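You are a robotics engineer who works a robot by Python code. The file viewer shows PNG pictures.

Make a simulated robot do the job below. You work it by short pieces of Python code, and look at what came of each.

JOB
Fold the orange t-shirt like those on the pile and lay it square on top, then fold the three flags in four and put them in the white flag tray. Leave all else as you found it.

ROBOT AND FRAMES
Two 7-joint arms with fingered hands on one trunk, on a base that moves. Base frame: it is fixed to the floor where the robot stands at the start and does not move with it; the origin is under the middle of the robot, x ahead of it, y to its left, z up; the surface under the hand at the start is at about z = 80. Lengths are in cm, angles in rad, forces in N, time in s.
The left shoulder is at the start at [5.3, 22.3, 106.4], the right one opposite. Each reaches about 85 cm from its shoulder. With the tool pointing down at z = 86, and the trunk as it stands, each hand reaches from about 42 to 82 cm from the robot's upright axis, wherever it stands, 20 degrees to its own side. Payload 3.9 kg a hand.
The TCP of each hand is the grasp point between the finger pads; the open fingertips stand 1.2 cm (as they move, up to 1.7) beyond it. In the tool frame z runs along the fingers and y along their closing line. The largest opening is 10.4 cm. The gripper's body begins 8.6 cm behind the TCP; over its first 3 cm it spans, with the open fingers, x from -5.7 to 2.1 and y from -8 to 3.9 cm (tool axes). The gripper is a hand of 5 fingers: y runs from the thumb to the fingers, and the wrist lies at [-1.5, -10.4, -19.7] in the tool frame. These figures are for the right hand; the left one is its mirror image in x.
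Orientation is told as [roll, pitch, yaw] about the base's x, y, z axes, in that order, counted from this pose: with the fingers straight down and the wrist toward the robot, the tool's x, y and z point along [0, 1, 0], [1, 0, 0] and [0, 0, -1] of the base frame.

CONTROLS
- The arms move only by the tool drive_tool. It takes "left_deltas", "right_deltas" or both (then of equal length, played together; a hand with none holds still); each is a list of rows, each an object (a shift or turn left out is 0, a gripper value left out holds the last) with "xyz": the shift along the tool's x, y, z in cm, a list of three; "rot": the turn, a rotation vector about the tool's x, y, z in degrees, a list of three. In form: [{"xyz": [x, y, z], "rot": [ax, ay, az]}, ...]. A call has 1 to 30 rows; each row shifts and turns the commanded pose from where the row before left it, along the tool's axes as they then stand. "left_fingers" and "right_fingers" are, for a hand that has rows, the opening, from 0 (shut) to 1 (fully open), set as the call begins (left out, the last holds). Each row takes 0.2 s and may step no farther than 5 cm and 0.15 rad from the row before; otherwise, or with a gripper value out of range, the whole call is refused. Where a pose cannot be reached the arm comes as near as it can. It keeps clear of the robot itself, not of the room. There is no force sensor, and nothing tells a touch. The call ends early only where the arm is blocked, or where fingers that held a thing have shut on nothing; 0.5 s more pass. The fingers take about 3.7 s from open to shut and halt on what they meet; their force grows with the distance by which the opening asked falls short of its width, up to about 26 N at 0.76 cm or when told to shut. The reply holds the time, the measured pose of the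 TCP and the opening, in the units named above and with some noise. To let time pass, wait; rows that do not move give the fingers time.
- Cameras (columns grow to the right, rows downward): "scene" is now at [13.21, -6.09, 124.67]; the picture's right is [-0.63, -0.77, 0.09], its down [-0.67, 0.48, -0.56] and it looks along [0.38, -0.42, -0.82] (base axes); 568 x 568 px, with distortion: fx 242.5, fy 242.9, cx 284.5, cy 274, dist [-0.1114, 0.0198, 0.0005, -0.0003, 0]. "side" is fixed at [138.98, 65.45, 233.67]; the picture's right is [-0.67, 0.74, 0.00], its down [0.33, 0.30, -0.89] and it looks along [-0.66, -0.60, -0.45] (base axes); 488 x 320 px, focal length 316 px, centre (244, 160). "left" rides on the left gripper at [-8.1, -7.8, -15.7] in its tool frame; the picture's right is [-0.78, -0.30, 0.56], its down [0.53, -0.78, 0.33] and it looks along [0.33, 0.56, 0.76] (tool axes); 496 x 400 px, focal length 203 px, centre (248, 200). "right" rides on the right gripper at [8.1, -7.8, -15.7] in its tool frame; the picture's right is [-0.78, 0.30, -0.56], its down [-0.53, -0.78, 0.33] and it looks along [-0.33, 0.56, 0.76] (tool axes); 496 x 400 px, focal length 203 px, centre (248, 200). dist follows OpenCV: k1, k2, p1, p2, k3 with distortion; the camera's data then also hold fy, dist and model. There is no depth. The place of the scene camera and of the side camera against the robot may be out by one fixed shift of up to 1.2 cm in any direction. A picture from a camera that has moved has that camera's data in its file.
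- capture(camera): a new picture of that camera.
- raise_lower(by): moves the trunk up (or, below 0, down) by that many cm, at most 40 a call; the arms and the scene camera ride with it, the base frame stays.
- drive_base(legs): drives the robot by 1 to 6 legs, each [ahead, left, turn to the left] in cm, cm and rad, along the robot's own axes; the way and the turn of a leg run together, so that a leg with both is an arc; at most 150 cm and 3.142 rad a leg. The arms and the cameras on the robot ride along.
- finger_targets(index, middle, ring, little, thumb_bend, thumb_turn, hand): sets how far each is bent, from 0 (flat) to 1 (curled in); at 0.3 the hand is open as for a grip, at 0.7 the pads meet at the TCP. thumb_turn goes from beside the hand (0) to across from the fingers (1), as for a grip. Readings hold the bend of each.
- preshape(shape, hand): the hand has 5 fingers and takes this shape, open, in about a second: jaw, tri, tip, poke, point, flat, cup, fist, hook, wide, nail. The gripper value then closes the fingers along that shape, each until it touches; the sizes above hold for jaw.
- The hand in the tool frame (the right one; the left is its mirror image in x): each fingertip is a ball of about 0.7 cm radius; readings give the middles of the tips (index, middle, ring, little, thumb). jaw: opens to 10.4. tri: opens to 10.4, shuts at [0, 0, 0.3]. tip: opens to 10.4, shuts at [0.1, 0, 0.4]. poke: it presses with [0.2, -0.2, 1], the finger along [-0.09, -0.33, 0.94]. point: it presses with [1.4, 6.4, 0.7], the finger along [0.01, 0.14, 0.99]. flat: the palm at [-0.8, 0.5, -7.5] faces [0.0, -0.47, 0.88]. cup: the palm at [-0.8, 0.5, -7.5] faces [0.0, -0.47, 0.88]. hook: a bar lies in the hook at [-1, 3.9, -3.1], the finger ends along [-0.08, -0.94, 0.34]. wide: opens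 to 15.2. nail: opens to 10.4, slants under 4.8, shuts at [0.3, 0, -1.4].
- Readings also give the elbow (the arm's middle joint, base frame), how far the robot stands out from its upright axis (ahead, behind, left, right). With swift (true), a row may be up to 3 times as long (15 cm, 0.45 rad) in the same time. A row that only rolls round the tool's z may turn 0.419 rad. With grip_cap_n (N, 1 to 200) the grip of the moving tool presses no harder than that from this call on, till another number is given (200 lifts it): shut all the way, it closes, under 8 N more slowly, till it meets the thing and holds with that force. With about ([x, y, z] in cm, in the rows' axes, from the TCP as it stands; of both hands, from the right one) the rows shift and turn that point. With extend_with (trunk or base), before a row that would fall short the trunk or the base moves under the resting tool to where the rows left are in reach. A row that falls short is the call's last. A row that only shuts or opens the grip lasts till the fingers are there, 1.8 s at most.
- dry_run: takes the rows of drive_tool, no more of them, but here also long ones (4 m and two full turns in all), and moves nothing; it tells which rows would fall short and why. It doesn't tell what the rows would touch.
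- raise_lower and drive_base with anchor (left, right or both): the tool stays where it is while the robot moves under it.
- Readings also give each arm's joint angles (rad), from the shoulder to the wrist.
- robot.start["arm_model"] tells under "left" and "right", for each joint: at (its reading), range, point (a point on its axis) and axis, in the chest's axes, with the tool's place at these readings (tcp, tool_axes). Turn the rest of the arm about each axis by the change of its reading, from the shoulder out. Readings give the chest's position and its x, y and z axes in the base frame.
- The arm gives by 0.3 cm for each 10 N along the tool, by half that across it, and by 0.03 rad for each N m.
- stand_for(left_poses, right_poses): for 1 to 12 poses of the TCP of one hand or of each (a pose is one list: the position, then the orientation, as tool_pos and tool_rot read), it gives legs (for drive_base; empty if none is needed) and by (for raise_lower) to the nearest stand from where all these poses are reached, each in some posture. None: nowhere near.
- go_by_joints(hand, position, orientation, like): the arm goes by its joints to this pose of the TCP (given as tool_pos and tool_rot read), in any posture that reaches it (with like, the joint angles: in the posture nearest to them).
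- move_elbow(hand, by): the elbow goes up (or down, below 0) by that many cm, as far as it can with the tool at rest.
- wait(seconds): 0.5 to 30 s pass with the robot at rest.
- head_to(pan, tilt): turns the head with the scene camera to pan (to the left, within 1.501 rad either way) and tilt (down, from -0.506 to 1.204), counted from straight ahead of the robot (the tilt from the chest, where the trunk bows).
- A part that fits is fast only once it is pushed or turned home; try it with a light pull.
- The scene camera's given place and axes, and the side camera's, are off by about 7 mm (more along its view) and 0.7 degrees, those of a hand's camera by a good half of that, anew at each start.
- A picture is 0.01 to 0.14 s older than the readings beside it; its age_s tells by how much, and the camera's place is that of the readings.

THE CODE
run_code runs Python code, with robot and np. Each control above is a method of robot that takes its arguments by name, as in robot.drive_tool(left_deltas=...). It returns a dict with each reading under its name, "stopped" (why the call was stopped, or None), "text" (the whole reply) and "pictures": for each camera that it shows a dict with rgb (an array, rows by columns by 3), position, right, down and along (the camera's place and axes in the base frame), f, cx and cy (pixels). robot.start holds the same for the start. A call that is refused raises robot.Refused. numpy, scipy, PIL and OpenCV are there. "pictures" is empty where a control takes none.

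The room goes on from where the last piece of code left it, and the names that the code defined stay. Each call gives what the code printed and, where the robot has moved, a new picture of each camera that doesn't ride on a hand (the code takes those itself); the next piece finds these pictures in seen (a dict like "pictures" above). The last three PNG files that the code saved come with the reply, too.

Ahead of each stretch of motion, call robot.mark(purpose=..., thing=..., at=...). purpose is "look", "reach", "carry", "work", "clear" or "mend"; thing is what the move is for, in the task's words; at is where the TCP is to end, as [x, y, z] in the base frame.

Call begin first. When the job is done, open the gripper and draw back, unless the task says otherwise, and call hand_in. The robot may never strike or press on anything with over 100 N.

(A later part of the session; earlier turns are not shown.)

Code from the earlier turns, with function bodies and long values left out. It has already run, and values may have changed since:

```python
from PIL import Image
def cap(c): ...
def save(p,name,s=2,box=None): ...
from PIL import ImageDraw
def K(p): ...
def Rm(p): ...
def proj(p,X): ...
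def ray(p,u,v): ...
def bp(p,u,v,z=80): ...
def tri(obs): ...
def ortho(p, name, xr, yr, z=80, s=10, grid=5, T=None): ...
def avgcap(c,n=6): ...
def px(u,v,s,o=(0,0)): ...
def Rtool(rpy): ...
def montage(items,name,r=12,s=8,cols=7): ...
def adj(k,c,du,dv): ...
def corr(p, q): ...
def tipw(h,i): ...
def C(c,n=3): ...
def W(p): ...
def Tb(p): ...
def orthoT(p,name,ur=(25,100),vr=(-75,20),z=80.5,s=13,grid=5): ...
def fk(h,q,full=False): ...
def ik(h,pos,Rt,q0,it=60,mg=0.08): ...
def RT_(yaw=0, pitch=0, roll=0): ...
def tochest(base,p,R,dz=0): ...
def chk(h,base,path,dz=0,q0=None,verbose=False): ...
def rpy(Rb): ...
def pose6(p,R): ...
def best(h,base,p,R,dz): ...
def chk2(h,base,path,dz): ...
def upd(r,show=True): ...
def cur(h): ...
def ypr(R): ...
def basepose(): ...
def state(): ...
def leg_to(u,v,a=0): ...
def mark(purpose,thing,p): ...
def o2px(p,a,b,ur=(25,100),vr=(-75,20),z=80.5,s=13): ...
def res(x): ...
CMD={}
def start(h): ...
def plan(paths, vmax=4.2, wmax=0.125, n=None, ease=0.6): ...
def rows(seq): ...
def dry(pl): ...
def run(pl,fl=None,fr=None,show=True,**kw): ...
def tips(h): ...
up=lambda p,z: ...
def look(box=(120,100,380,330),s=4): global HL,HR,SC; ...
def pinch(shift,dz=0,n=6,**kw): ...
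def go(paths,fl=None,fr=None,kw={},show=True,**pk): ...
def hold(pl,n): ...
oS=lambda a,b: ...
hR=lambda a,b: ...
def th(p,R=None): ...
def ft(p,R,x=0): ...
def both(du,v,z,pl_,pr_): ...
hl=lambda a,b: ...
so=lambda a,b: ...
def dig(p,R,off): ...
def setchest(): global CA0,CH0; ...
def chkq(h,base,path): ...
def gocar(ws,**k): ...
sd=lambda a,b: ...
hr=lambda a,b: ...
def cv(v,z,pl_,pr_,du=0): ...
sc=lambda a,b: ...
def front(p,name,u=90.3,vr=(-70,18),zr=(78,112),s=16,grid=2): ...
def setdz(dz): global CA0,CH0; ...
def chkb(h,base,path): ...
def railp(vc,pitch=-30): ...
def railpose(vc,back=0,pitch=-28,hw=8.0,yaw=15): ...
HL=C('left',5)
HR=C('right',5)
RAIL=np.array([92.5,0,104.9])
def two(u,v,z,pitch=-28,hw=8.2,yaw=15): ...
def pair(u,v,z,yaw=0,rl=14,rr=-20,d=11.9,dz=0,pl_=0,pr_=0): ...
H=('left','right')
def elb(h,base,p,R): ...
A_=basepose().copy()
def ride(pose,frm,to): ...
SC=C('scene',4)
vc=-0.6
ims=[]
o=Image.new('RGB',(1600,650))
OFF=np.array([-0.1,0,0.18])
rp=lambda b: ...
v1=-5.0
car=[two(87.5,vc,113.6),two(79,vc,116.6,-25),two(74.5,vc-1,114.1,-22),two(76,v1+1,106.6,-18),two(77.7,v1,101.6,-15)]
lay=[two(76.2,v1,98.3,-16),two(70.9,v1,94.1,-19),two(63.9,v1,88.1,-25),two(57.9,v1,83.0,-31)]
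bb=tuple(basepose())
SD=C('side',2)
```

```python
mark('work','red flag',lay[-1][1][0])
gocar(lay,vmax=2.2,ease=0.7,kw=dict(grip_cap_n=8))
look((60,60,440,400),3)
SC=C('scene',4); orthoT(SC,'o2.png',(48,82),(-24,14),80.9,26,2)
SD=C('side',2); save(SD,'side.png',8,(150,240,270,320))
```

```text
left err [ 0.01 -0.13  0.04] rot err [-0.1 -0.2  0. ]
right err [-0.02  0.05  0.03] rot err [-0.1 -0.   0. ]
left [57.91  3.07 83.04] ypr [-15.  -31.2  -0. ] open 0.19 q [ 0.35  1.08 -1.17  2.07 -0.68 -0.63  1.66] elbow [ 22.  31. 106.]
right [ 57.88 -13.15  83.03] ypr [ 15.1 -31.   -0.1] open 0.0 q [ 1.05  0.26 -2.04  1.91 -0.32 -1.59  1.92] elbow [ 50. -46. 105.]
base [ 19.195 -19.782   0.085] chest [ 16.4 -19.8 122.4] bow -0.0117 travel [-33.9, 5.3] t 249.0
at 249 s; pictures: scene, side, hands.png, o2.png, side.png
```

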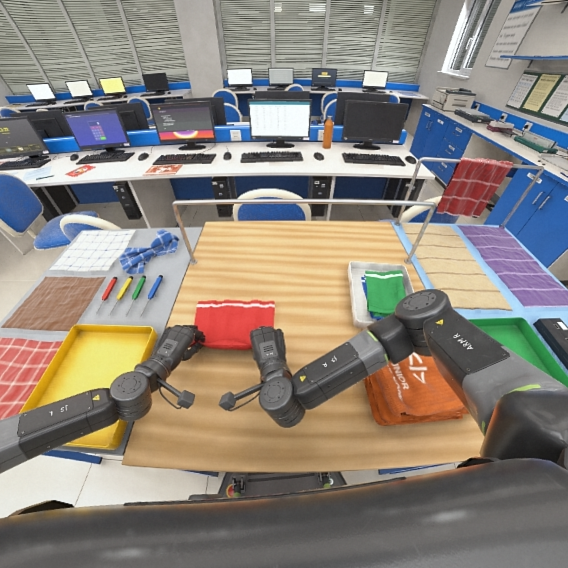

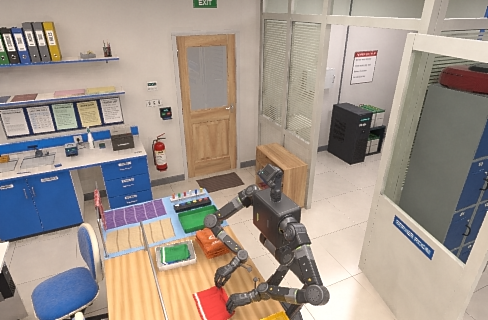

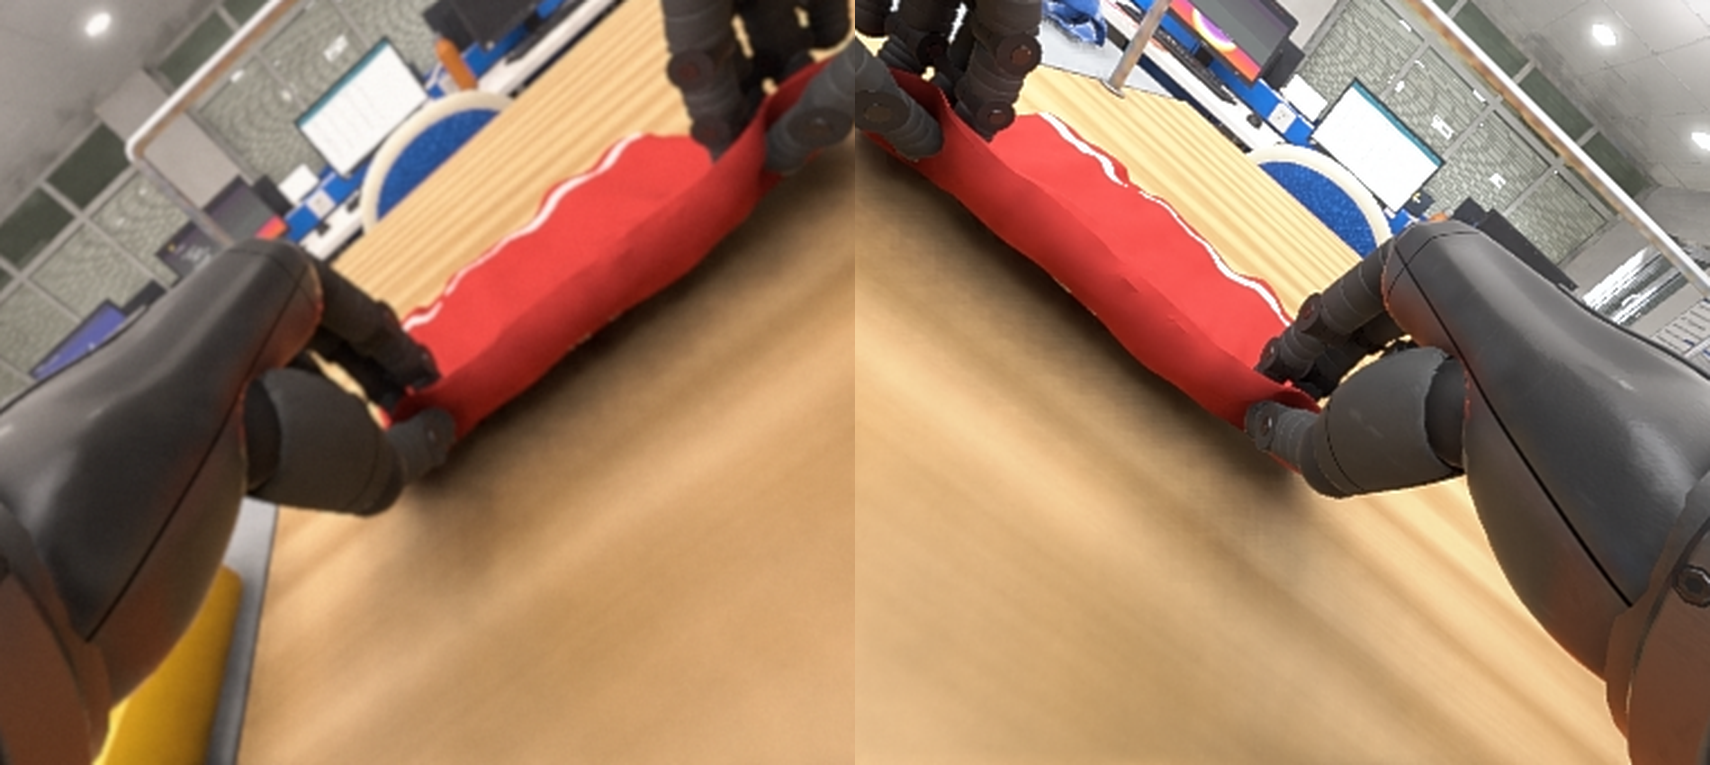

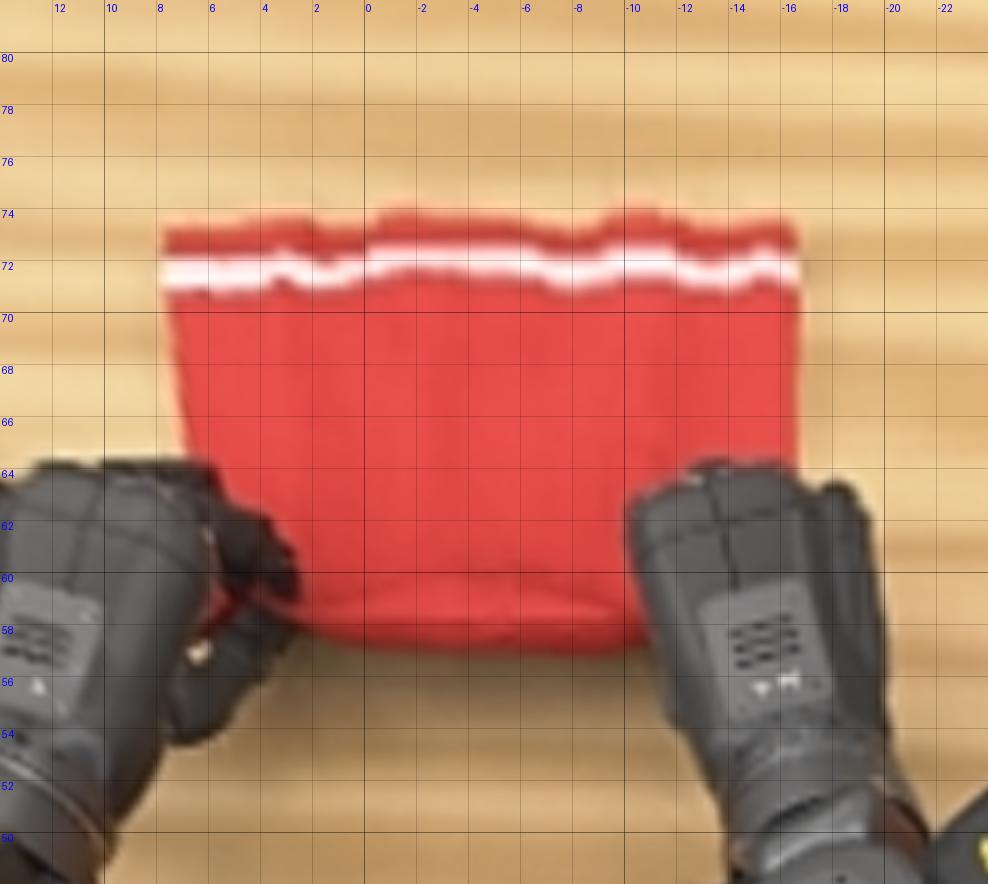

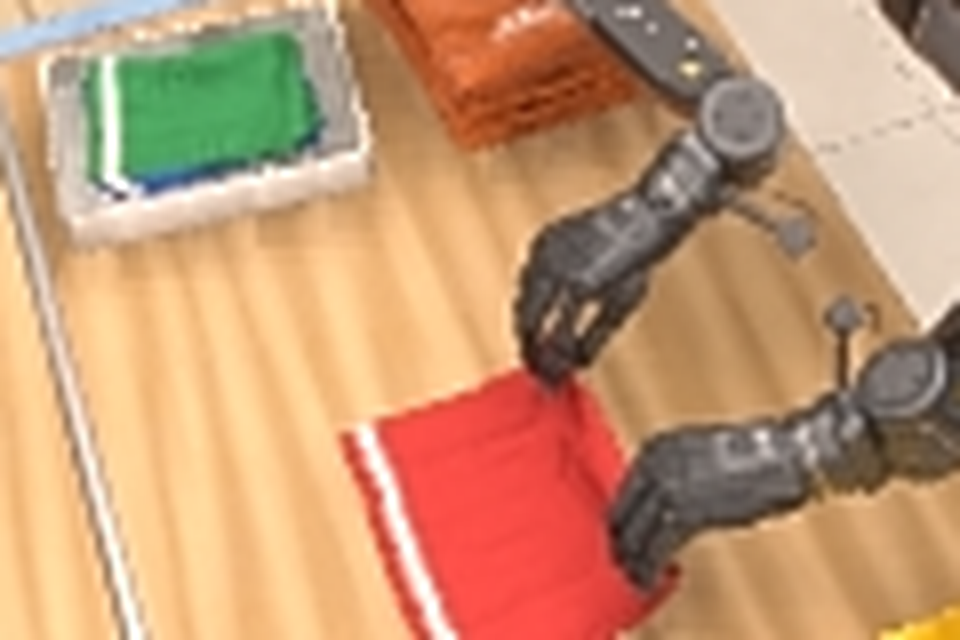

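```python
v=v1
rel=plan({'left':[two(56.2,v,83.7,-28)[0],two(54.9,v,86.6,-18,8.2,22)[0],([57,v+4,88],RT_(-58,-4)),([57.5,-5.0,84.5],RT_(-88))],'right':[two(56.2,v,83.7,-28)[1],two(55.4,v,87.1,-18,8.2,22)[1],([65,v-6,89],RT_(58,-4)),([69.4,-4.6,84.5],RT_(92,0,-2))]},vmax=2.8,wmax=0.13,ease=0.5)
t=robot.dry_run(**{h+'_deltas':rows(s) for h,s in rel.items()})['text']; assert 'every row is in reach' in t, t
mark('reach','red flag',[69.4,-4.6,84.5])
run(hold(rel,3),0.43,0.43)
look((60,60,440,400),3)
orthoT(SC,'o2.png',(48,82),(-24,14),80.9,20,2)
a=orthoT(HL,None,(48,82),(-24,14),80.9,20,2); b=orthoT(HR,None,(48,82),(-24,14),80.9,20,2)
o=Image.new('RGB',(a.width*2,a.height)); o.paste(a,(0,0)); o.paste(b,(a.width,0)); o.save('o3.png')
```

```text
left err [ 0.09 -0.19 -0.06] rot err [-0.1 -0.1  0.2]
right err [ 0.01  0.07 -0.05] rot err [ 0.  -0.2  0.1]
left [57.59 -5.19 84.44] ypr [-87.8  -0.1   0.1] open 4.29 q [ 1.31  0.78 -1.78  1.72  1.85 -0.73 -0.94] elbow [ 40.  26. 116.]
right [69.41 -4.53 84.45] ypr [92.1  0.  -2.2] open 4.43 q [ 1.35  0.04 -1.81  0.94  2.   -0.71 -0.88] elbow [ 54. -38. 114.]
base [ 19.195 -19.782   0.085] chest [ 16.6 -19.8 122.5] bow -0.0129 travel [-33.9, 5.3] t 254.7
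at 255 s; pictures: scene, side, hands.png, o2.png, o3.png
```

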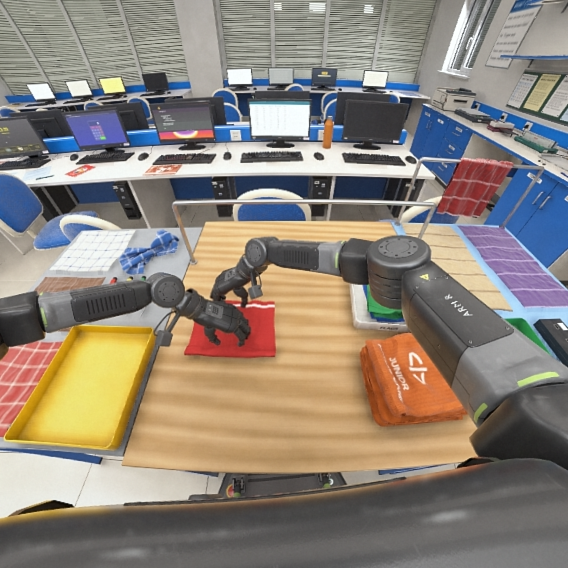

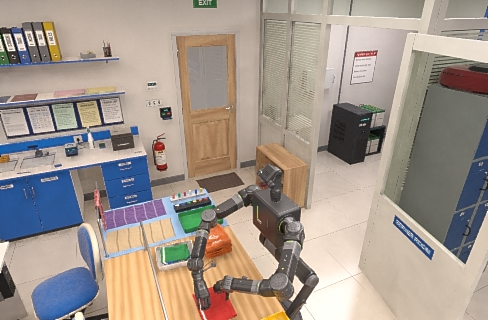

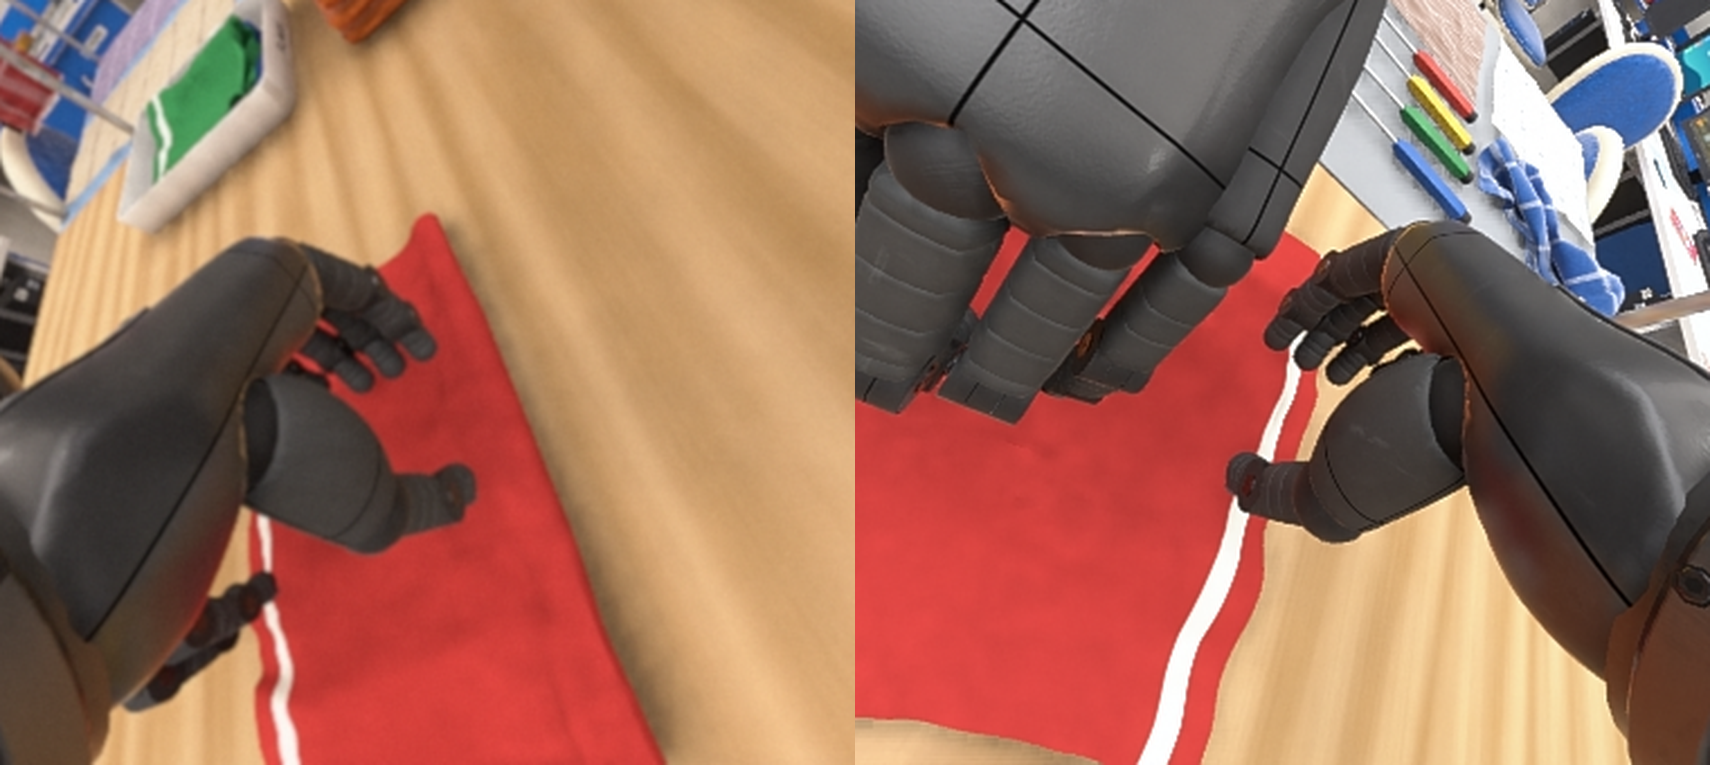

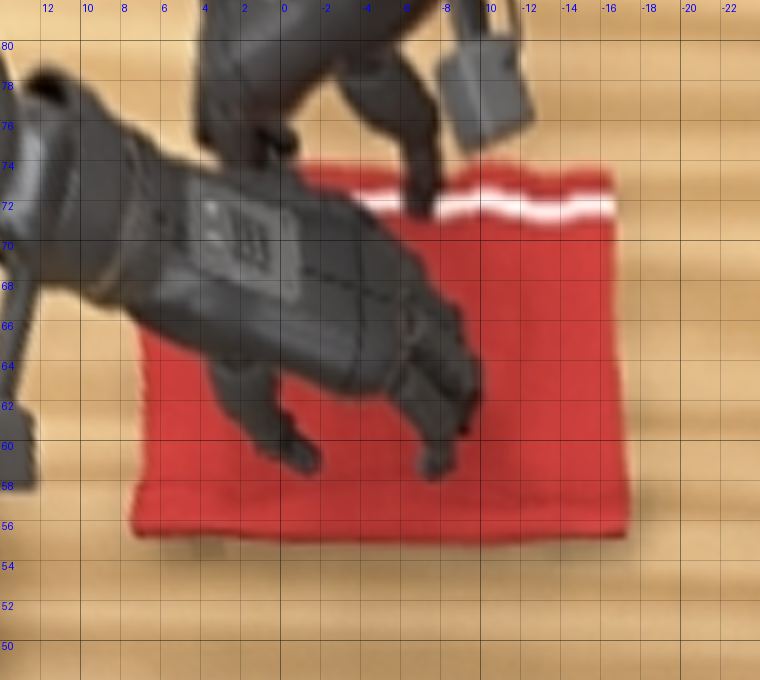

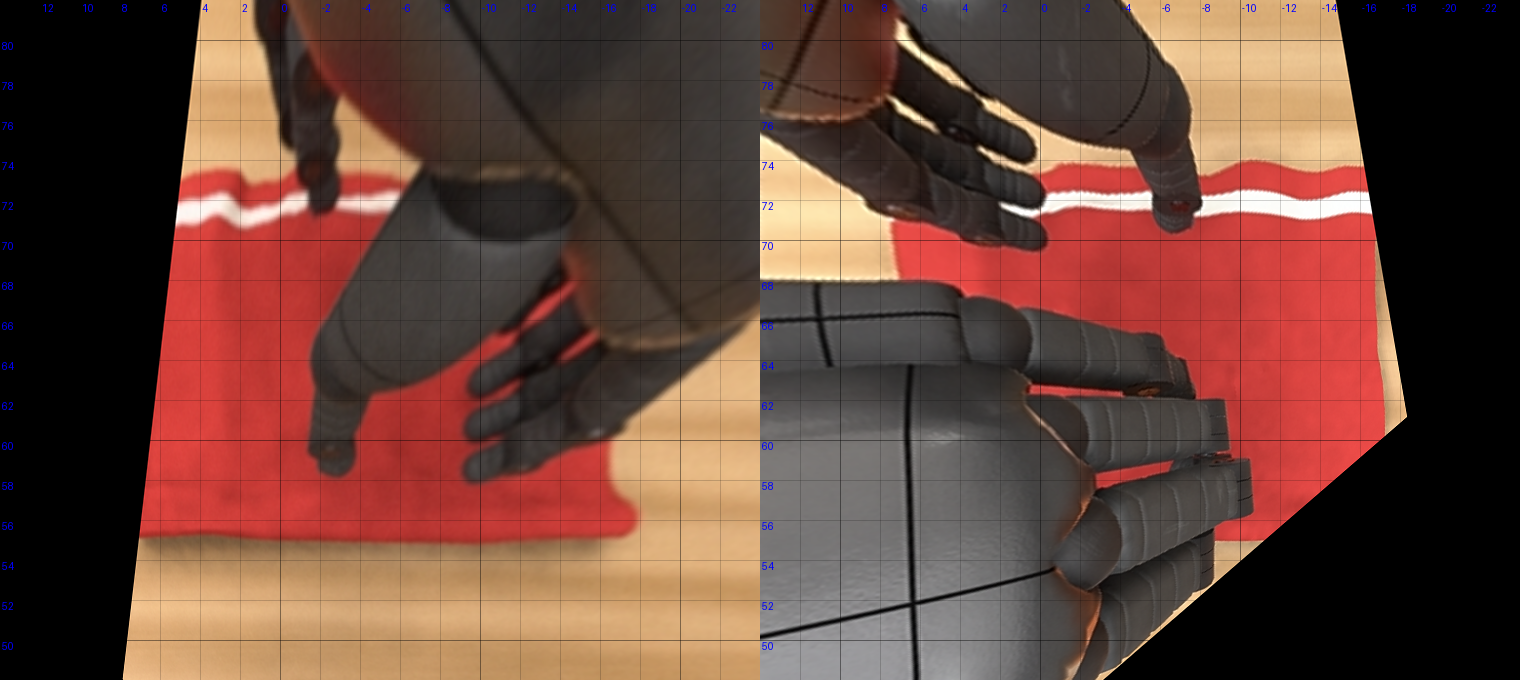

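```python
mark('reach','red flag',[69.4,-4.6,81.1])
go({'left':[([57.35,-4.8,81.1],RT_(-88,0,1))],'right':[([69.35,-4.6,81.1],RT_(92,0,-2))]},vmax=1.2)
mark('work','red flag',[69.4,-4.6,81.1])
pinch({'left':0,'right':0},n=8,grip_cap_n=8)
look()
```

```text
left err [ 0.09 -0.22  0.22] rot err [-0.2 -0.2  0.1]
right err [-0.    0.11  0.2 ] rot err [ 0.  -0.3  0.2]
left [57.44 -5.02 81.32] ypr [-87.9  -0.2   1.2] open 4.46 q [ 1.24  0.77 -1.78  1.67  1.82 -0.68 -0.99] elbow [ 40.  26. 114.]
right [69.35 -4.49 81.3 ] ypr [92.2  0.  -2.3] open 4.46 q [ 1.27  0.01 -1.78  0.85  1.99 -0.71 -0.95] elbow [ 53. -37. 112.]
base [ 19.195 -19.782   0.085] chest [ 16.4 -19.9 122.6] bow -0.0116 travel [-33.9, 5.3] t 256.0
left err [ 0.2  -0.26  0.31] rot err [-0.2 -0.4  0.2]
right err [-0.02  0.18  0.3 ] rot err [ 0.1 -0.3  0.2]
left [57.55 -5.06 81.41] ypr [-87.8  -0.2   1.4] open 0.0 q [ 1.24  0.77 -1.78  1.67  1.82 -0.68 -0.99] elbow [ 40.  26. 114.]
right [69.33 -4.42 81.4 ] ypr [92.2 -0.1 -2.3] open 0.0 q [ 1.27  0.   -1.78  0.85  1.99 -0.71 -0.95] elbow [ 53. -37. 112.]
base [ 19.195 -19.782   0.085] chest [ 16.4 -19.9 122.5] bow -0.0115 travel [-33.9, 5.3] t 260.2
at 260 s; pictures: scene, side, hands.png
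```

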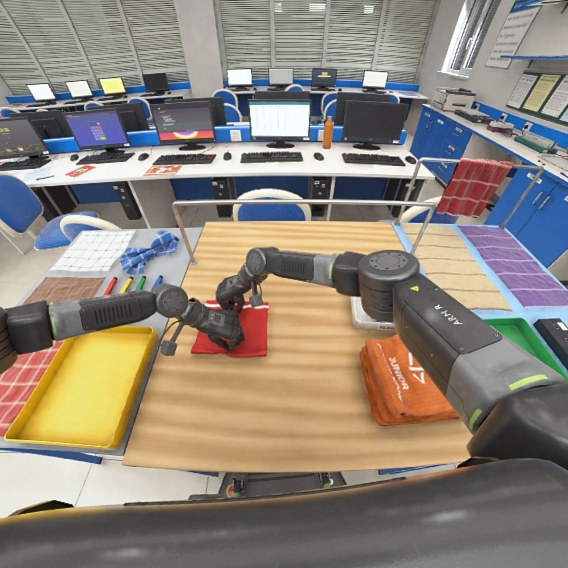

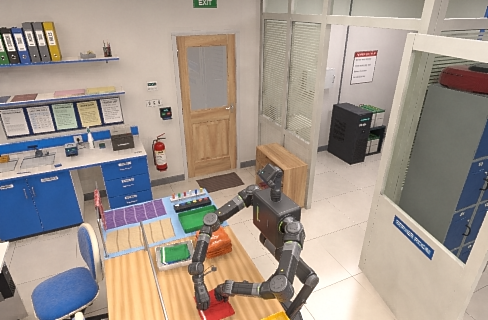

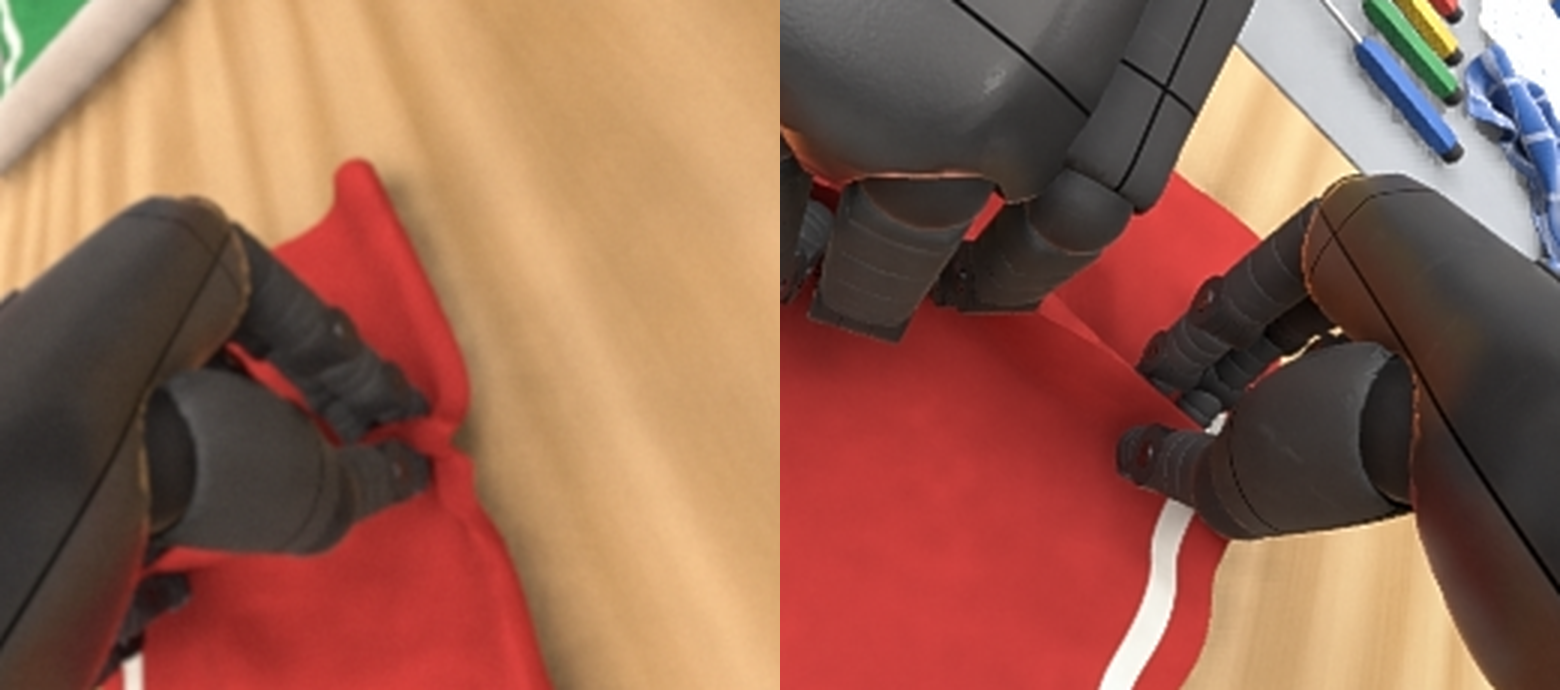

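```python
mark('work','red flag',[72.3,-3.7,94.6])
go({'left':[([57.6,-4.8,87],RT_(-88,0,2)),([60.4,-4.7,94.6],RT_(-85,0,6))],'right':[([69.6,-4.55,87],RT_(92,0,-3)),([72.3,-3.9,94.6],RT_(95,0,-8))]},vmax=1.8,ease=0.8,kw=dict(grip_cap_n=8))
look((60,60,440,400),3); save(SC,'scene.png',4,(150,220,430,420))
SD=C('side',2); save(SD,'side.png',8,(140,230,260,320))
```

```text
left err [ 0.01 -0.19 -0.03] rot err [-0.2  0.2  0.1]
right err [-0.02  0.13  0.  ] rot err [ 0.1 -0.  -0.1]
left [60.41 -4.89 94.57] ypr [-84.9  -0.2   5.8] open 0.0 q [ 1.51  0.85 -1.73  1.85  1.82 -0.8  -0.77] elbow [ 39.  28. 120.]
right [72.28 -3.77 94.6 ] ypr [94.9 -0.1 -8. ] open 0.0 q [ 1.53  0.06 -1.77  1.01  2.   -0.79 -0.85] elbow [ 55. -39. 120.]
base [ 19.195 -19.782   0.085] chest [ 16.6 -19.8 122.5] bow -0.0132 travel [-33.9, 5.3] t 263.3
at 264 s; pictures: scene, side, hands.png, scene.png, side.png
```

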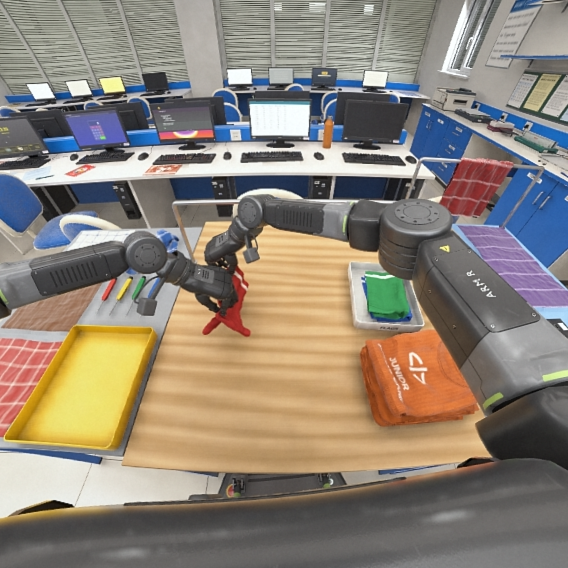

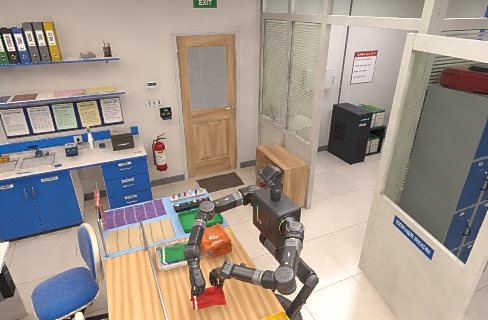

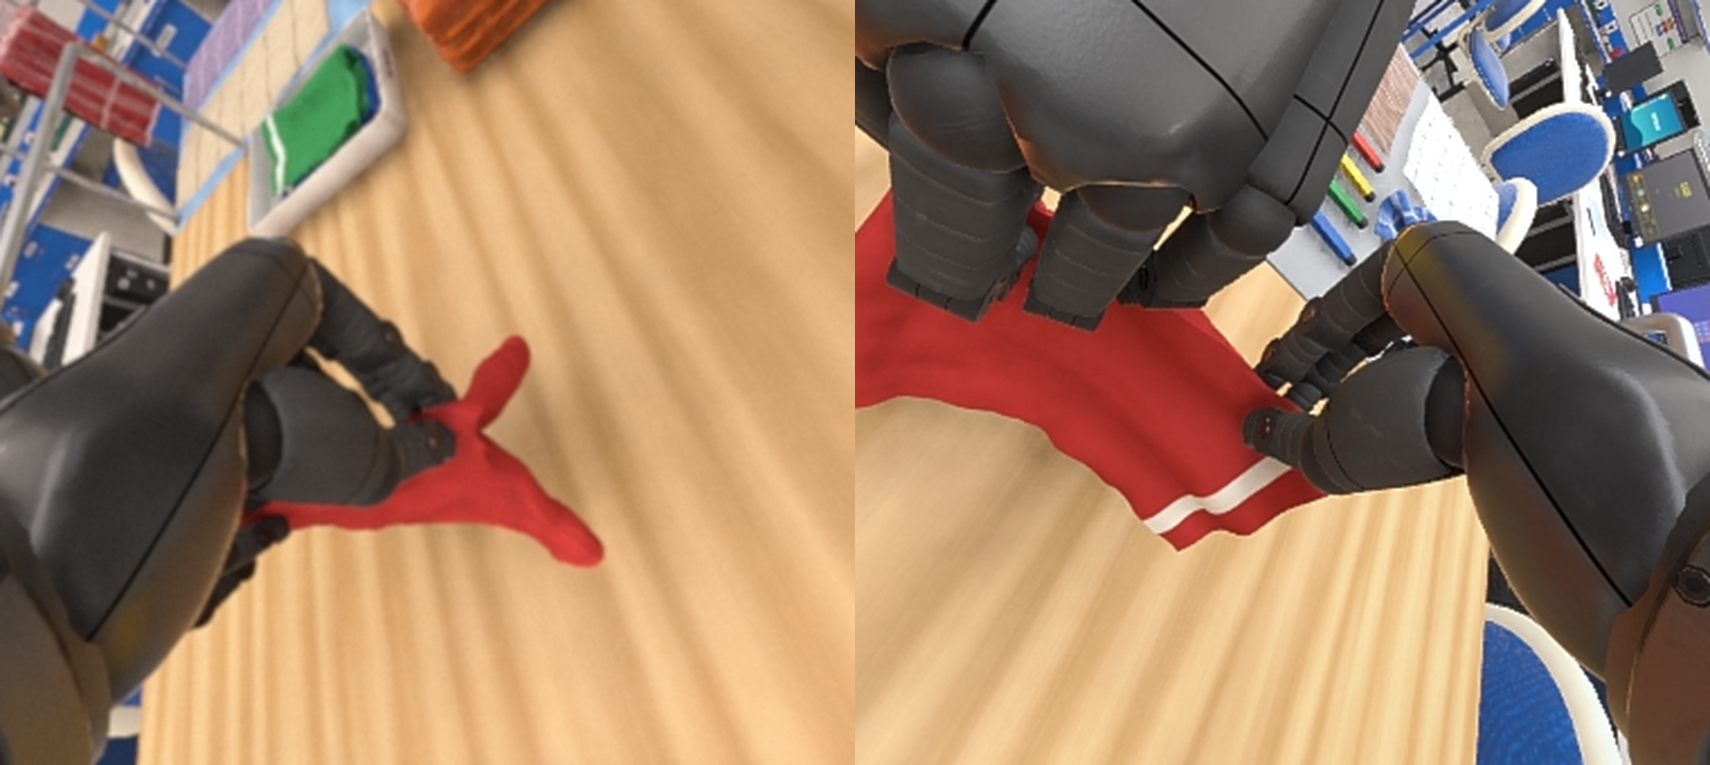

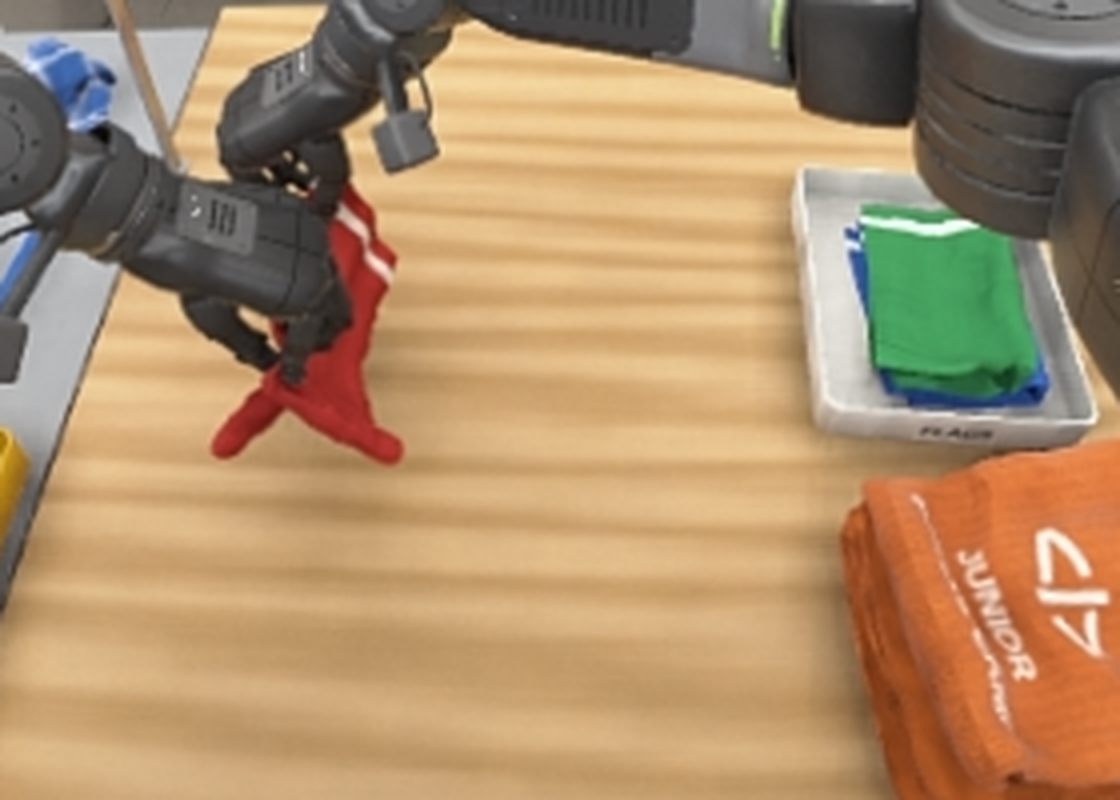

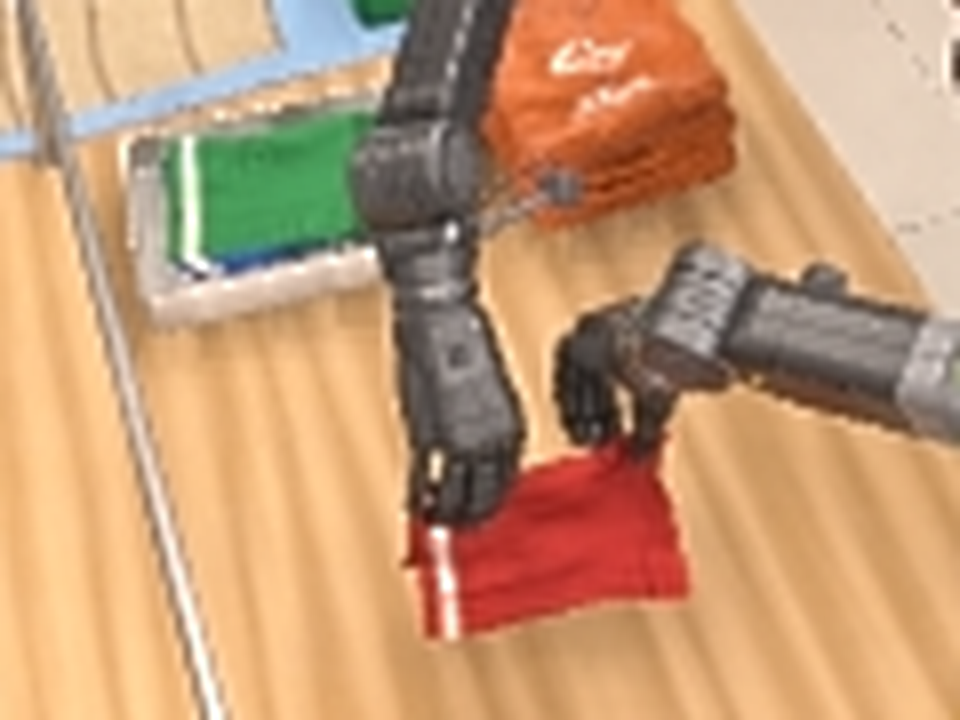

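```python
b0=basepose().copy(); c0={h:CMD[h] for h in H}
mark('carry','red flag',ride(c0['right'],b0,A_)[0])
r=upd(robot.drive_base(legs=[leg_to(*A_)]),False); print(r['stopped'])
for h in H: CMD[h]=ride(c0[h],b0,basepose())
state(); print({h:(cur(h)[0]-CMD[h][0]).round(2) for h in H})
look((0,0,496,400),2.4); save(SC,'scene.png',5,(170,220,370,380))
```

```text
None
left [ 62.08 -26.03  94.52] ypr [-95.2  -0.2   5.8] open 0.0 q [ 1.51  0.85 -1.73  1.85  1.82 -0.8  -0.77] elbow [ 47.  10. 120.]
right [ 73.99 -27.08  94.59] ypr [84.6 -0.1 -8. ] open 0.0 q [ 1.53  0.06 -1.77  1.01  2.   -0.79 -0.85] elbow [ 51. -59. 120.]
base [ 18.571 -33.543  -0.093] chest [ 16.3 -32.9 122.5] bow -0.0131 travel [-33.9, 5.2] t 266.1
{'left': array([ 0.28, -0.03, -0.08]), 'right': array([ 0.34,  0.23, -0.01])}
at 266 s; pictures: scene, side, hands.png, scene.png
```

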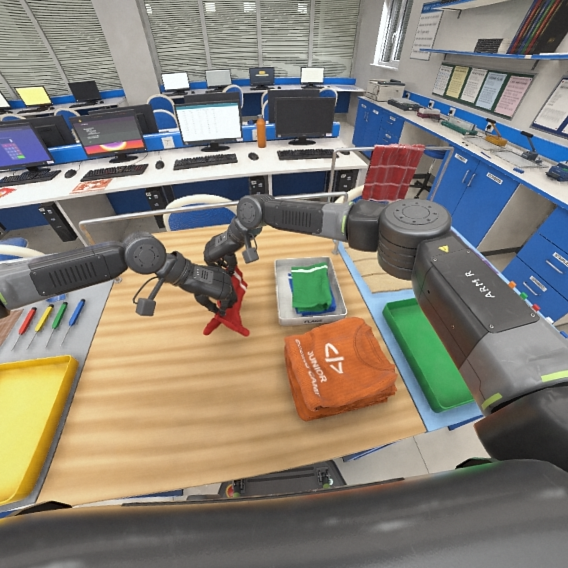

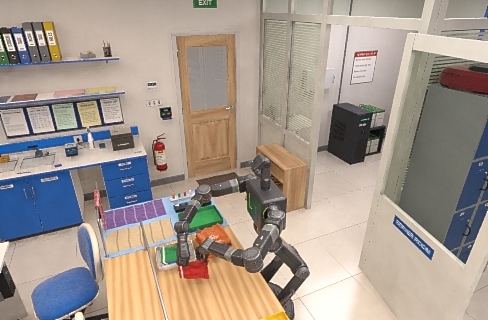

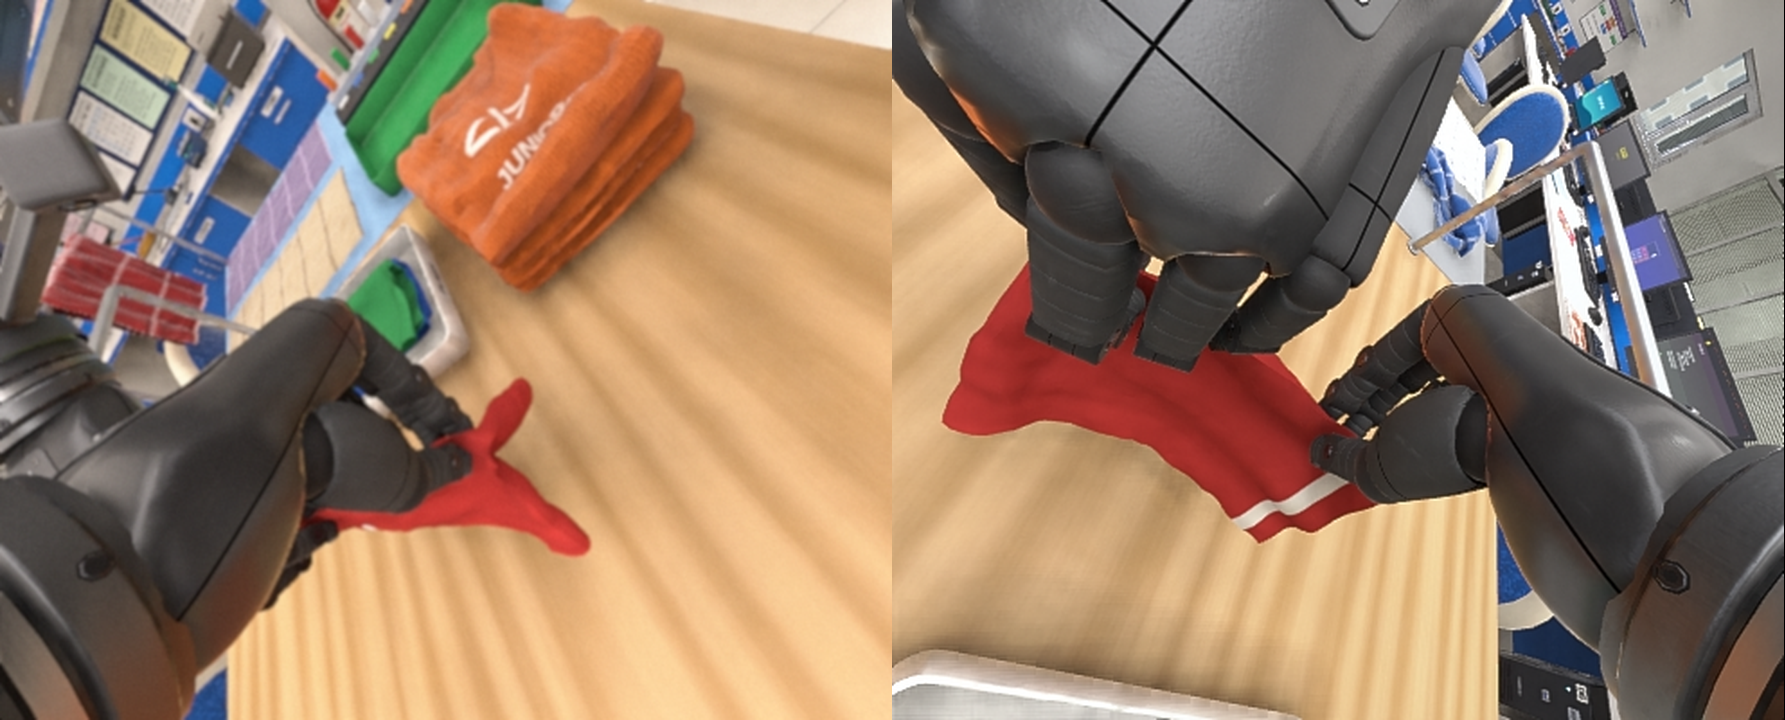

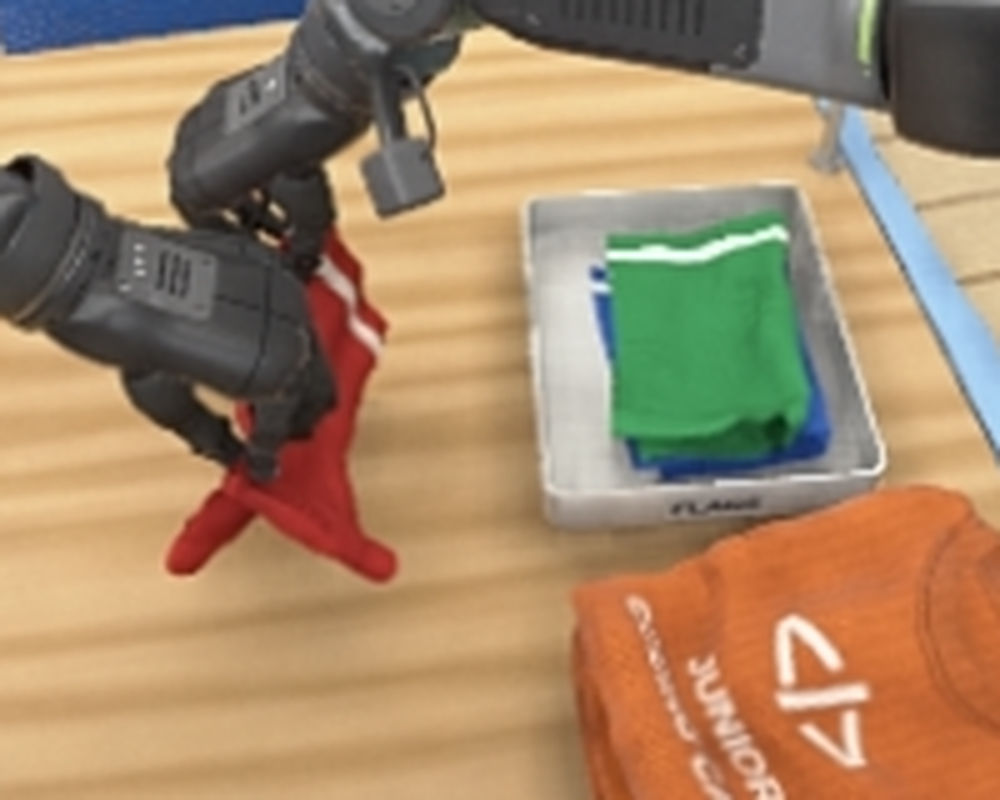

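```python
SC=C('scene',5); SD=C('side',5); HL=C('left',4)
save(SC,'scene.png',12,(270,250,355,330)); save(SD,'side.png',18,(150,238,205,275)); save(HL,'hl.png',12,(180,120,265,210))
```

```text
at 267 s; pictures: scene.png, side.png, hl.png
```

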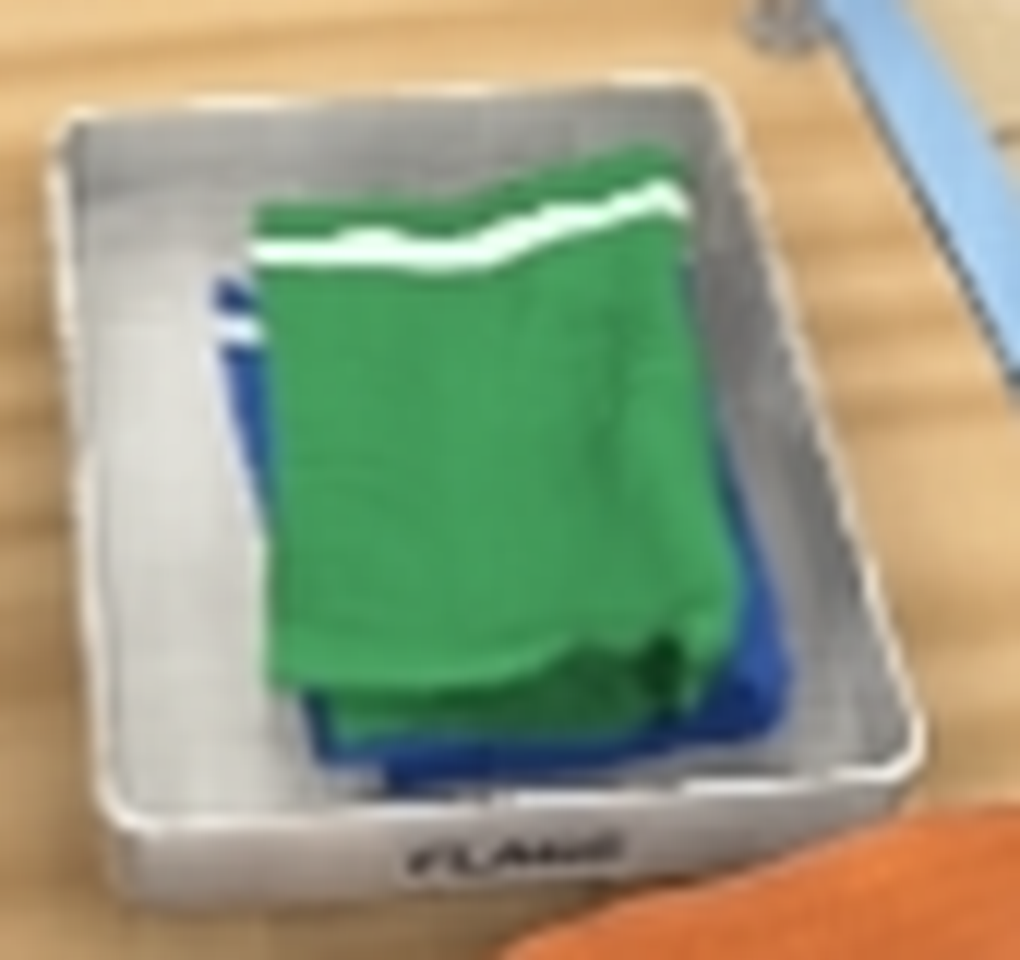

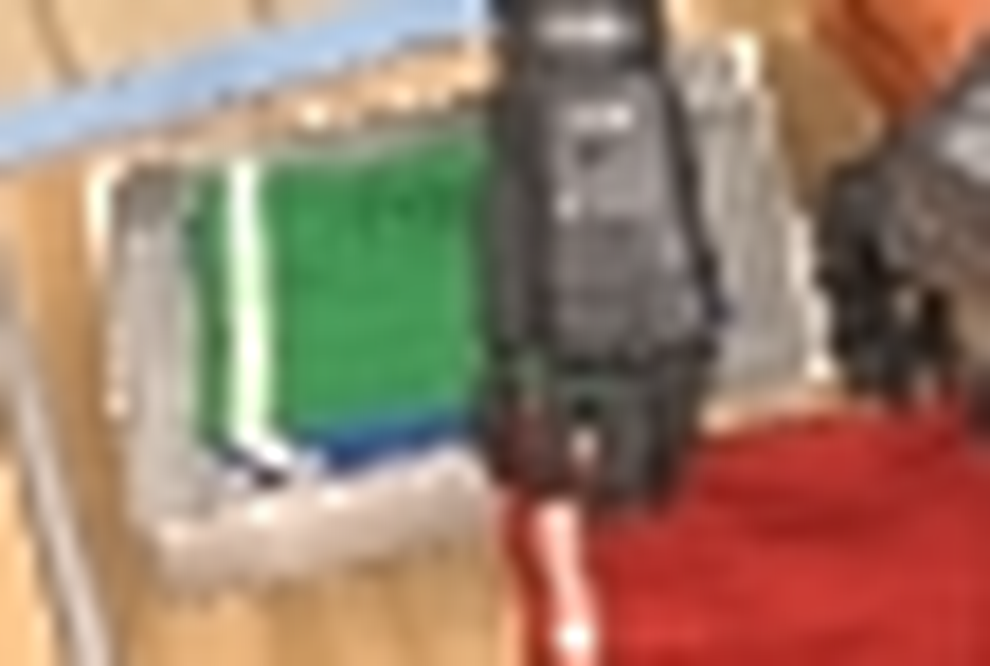

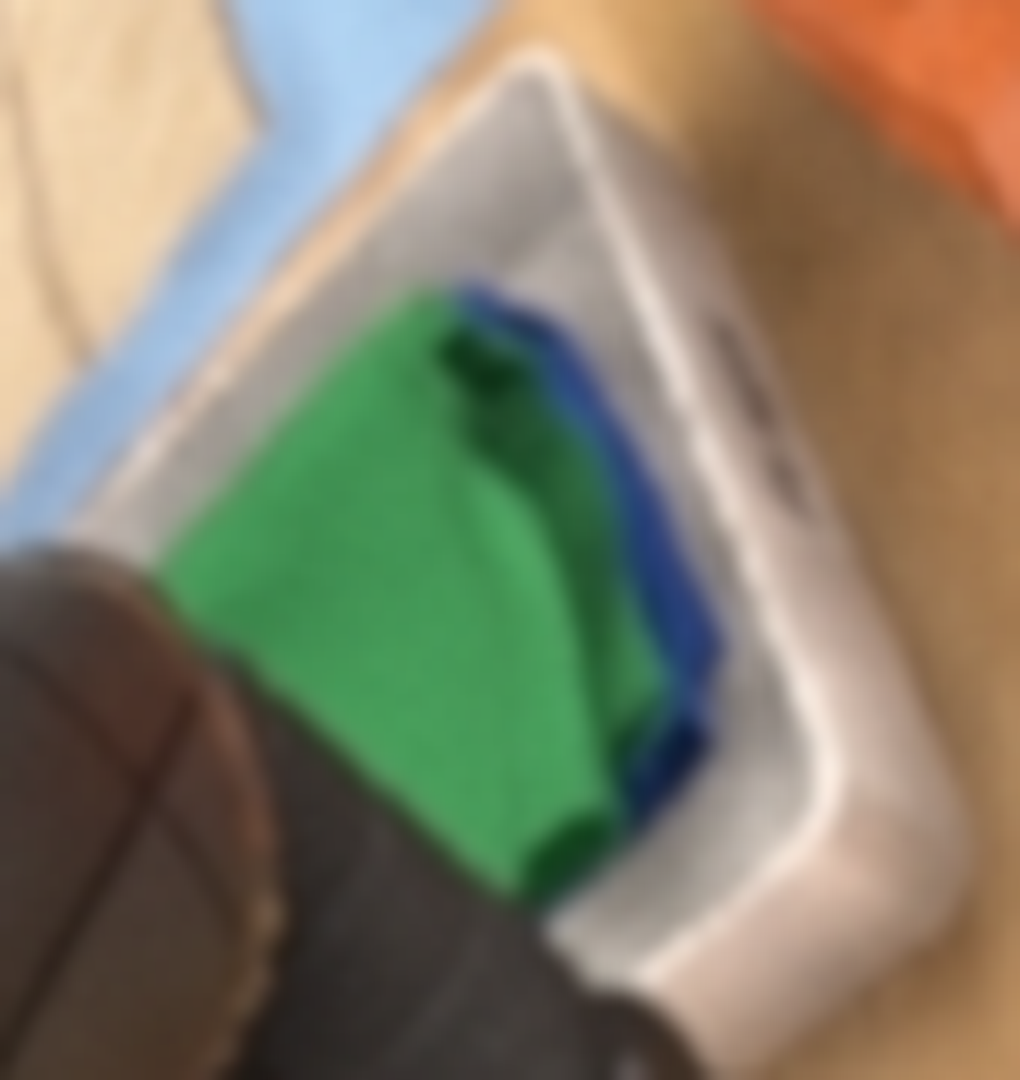

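```python
s_=lambda x,y:(270+x/12,250+y/12); h_=lambda x,y:(180+x/12,120+y/12); d_=lambda x,y:(150+x/18,238+y/18)
for n,o in [('green NL',[(SC,*s_(272,685)),(HL,*h_(610,820))]),('green hole top',[(SC,*s_(668,635)),(HL,*h_(440,345))]),('green bump',[(SC,*s_(585,640)),(HL,*h_(470,450))]),
            ('rim NR',[(SC,*s_(915,765)),(HL,*h_(540,55))]),('rim NL',[(SC,*s_(120,820)),(HL,*h_(828,800))]),('green FL stripe',[(SC,*s_(250,252)),(SD,*d_(250,438))]),('green FR stripe',[(SC,*s_(660,195)),(SD,*d_(240,175))])]:
    X,e=tri(o); print(n,Tb(X).round(1),e)
```

```text
green NL [ 68.7 -45.1  82.1] [0.03, 0.03]
green hole top [ 66.7 -54.5  84.4] [0.08, 0.08]
green bump [ 67.4 -52.7  83.7] [0.07, 0.07]
rim NR [ 62.5 -59.6  83.4] [0.05, 0.05]
rim NL [ 64.3 -40.5  83.8] [0.01, 0.01]
green FL stripe [ 83.4 -47.3  82.2] [0.16, 0.16]
green FR stripe [ 81.2 -58.5  84.6] [0.18, 0.18]
at 267 s; pictures: none, as the robot has not moved
```

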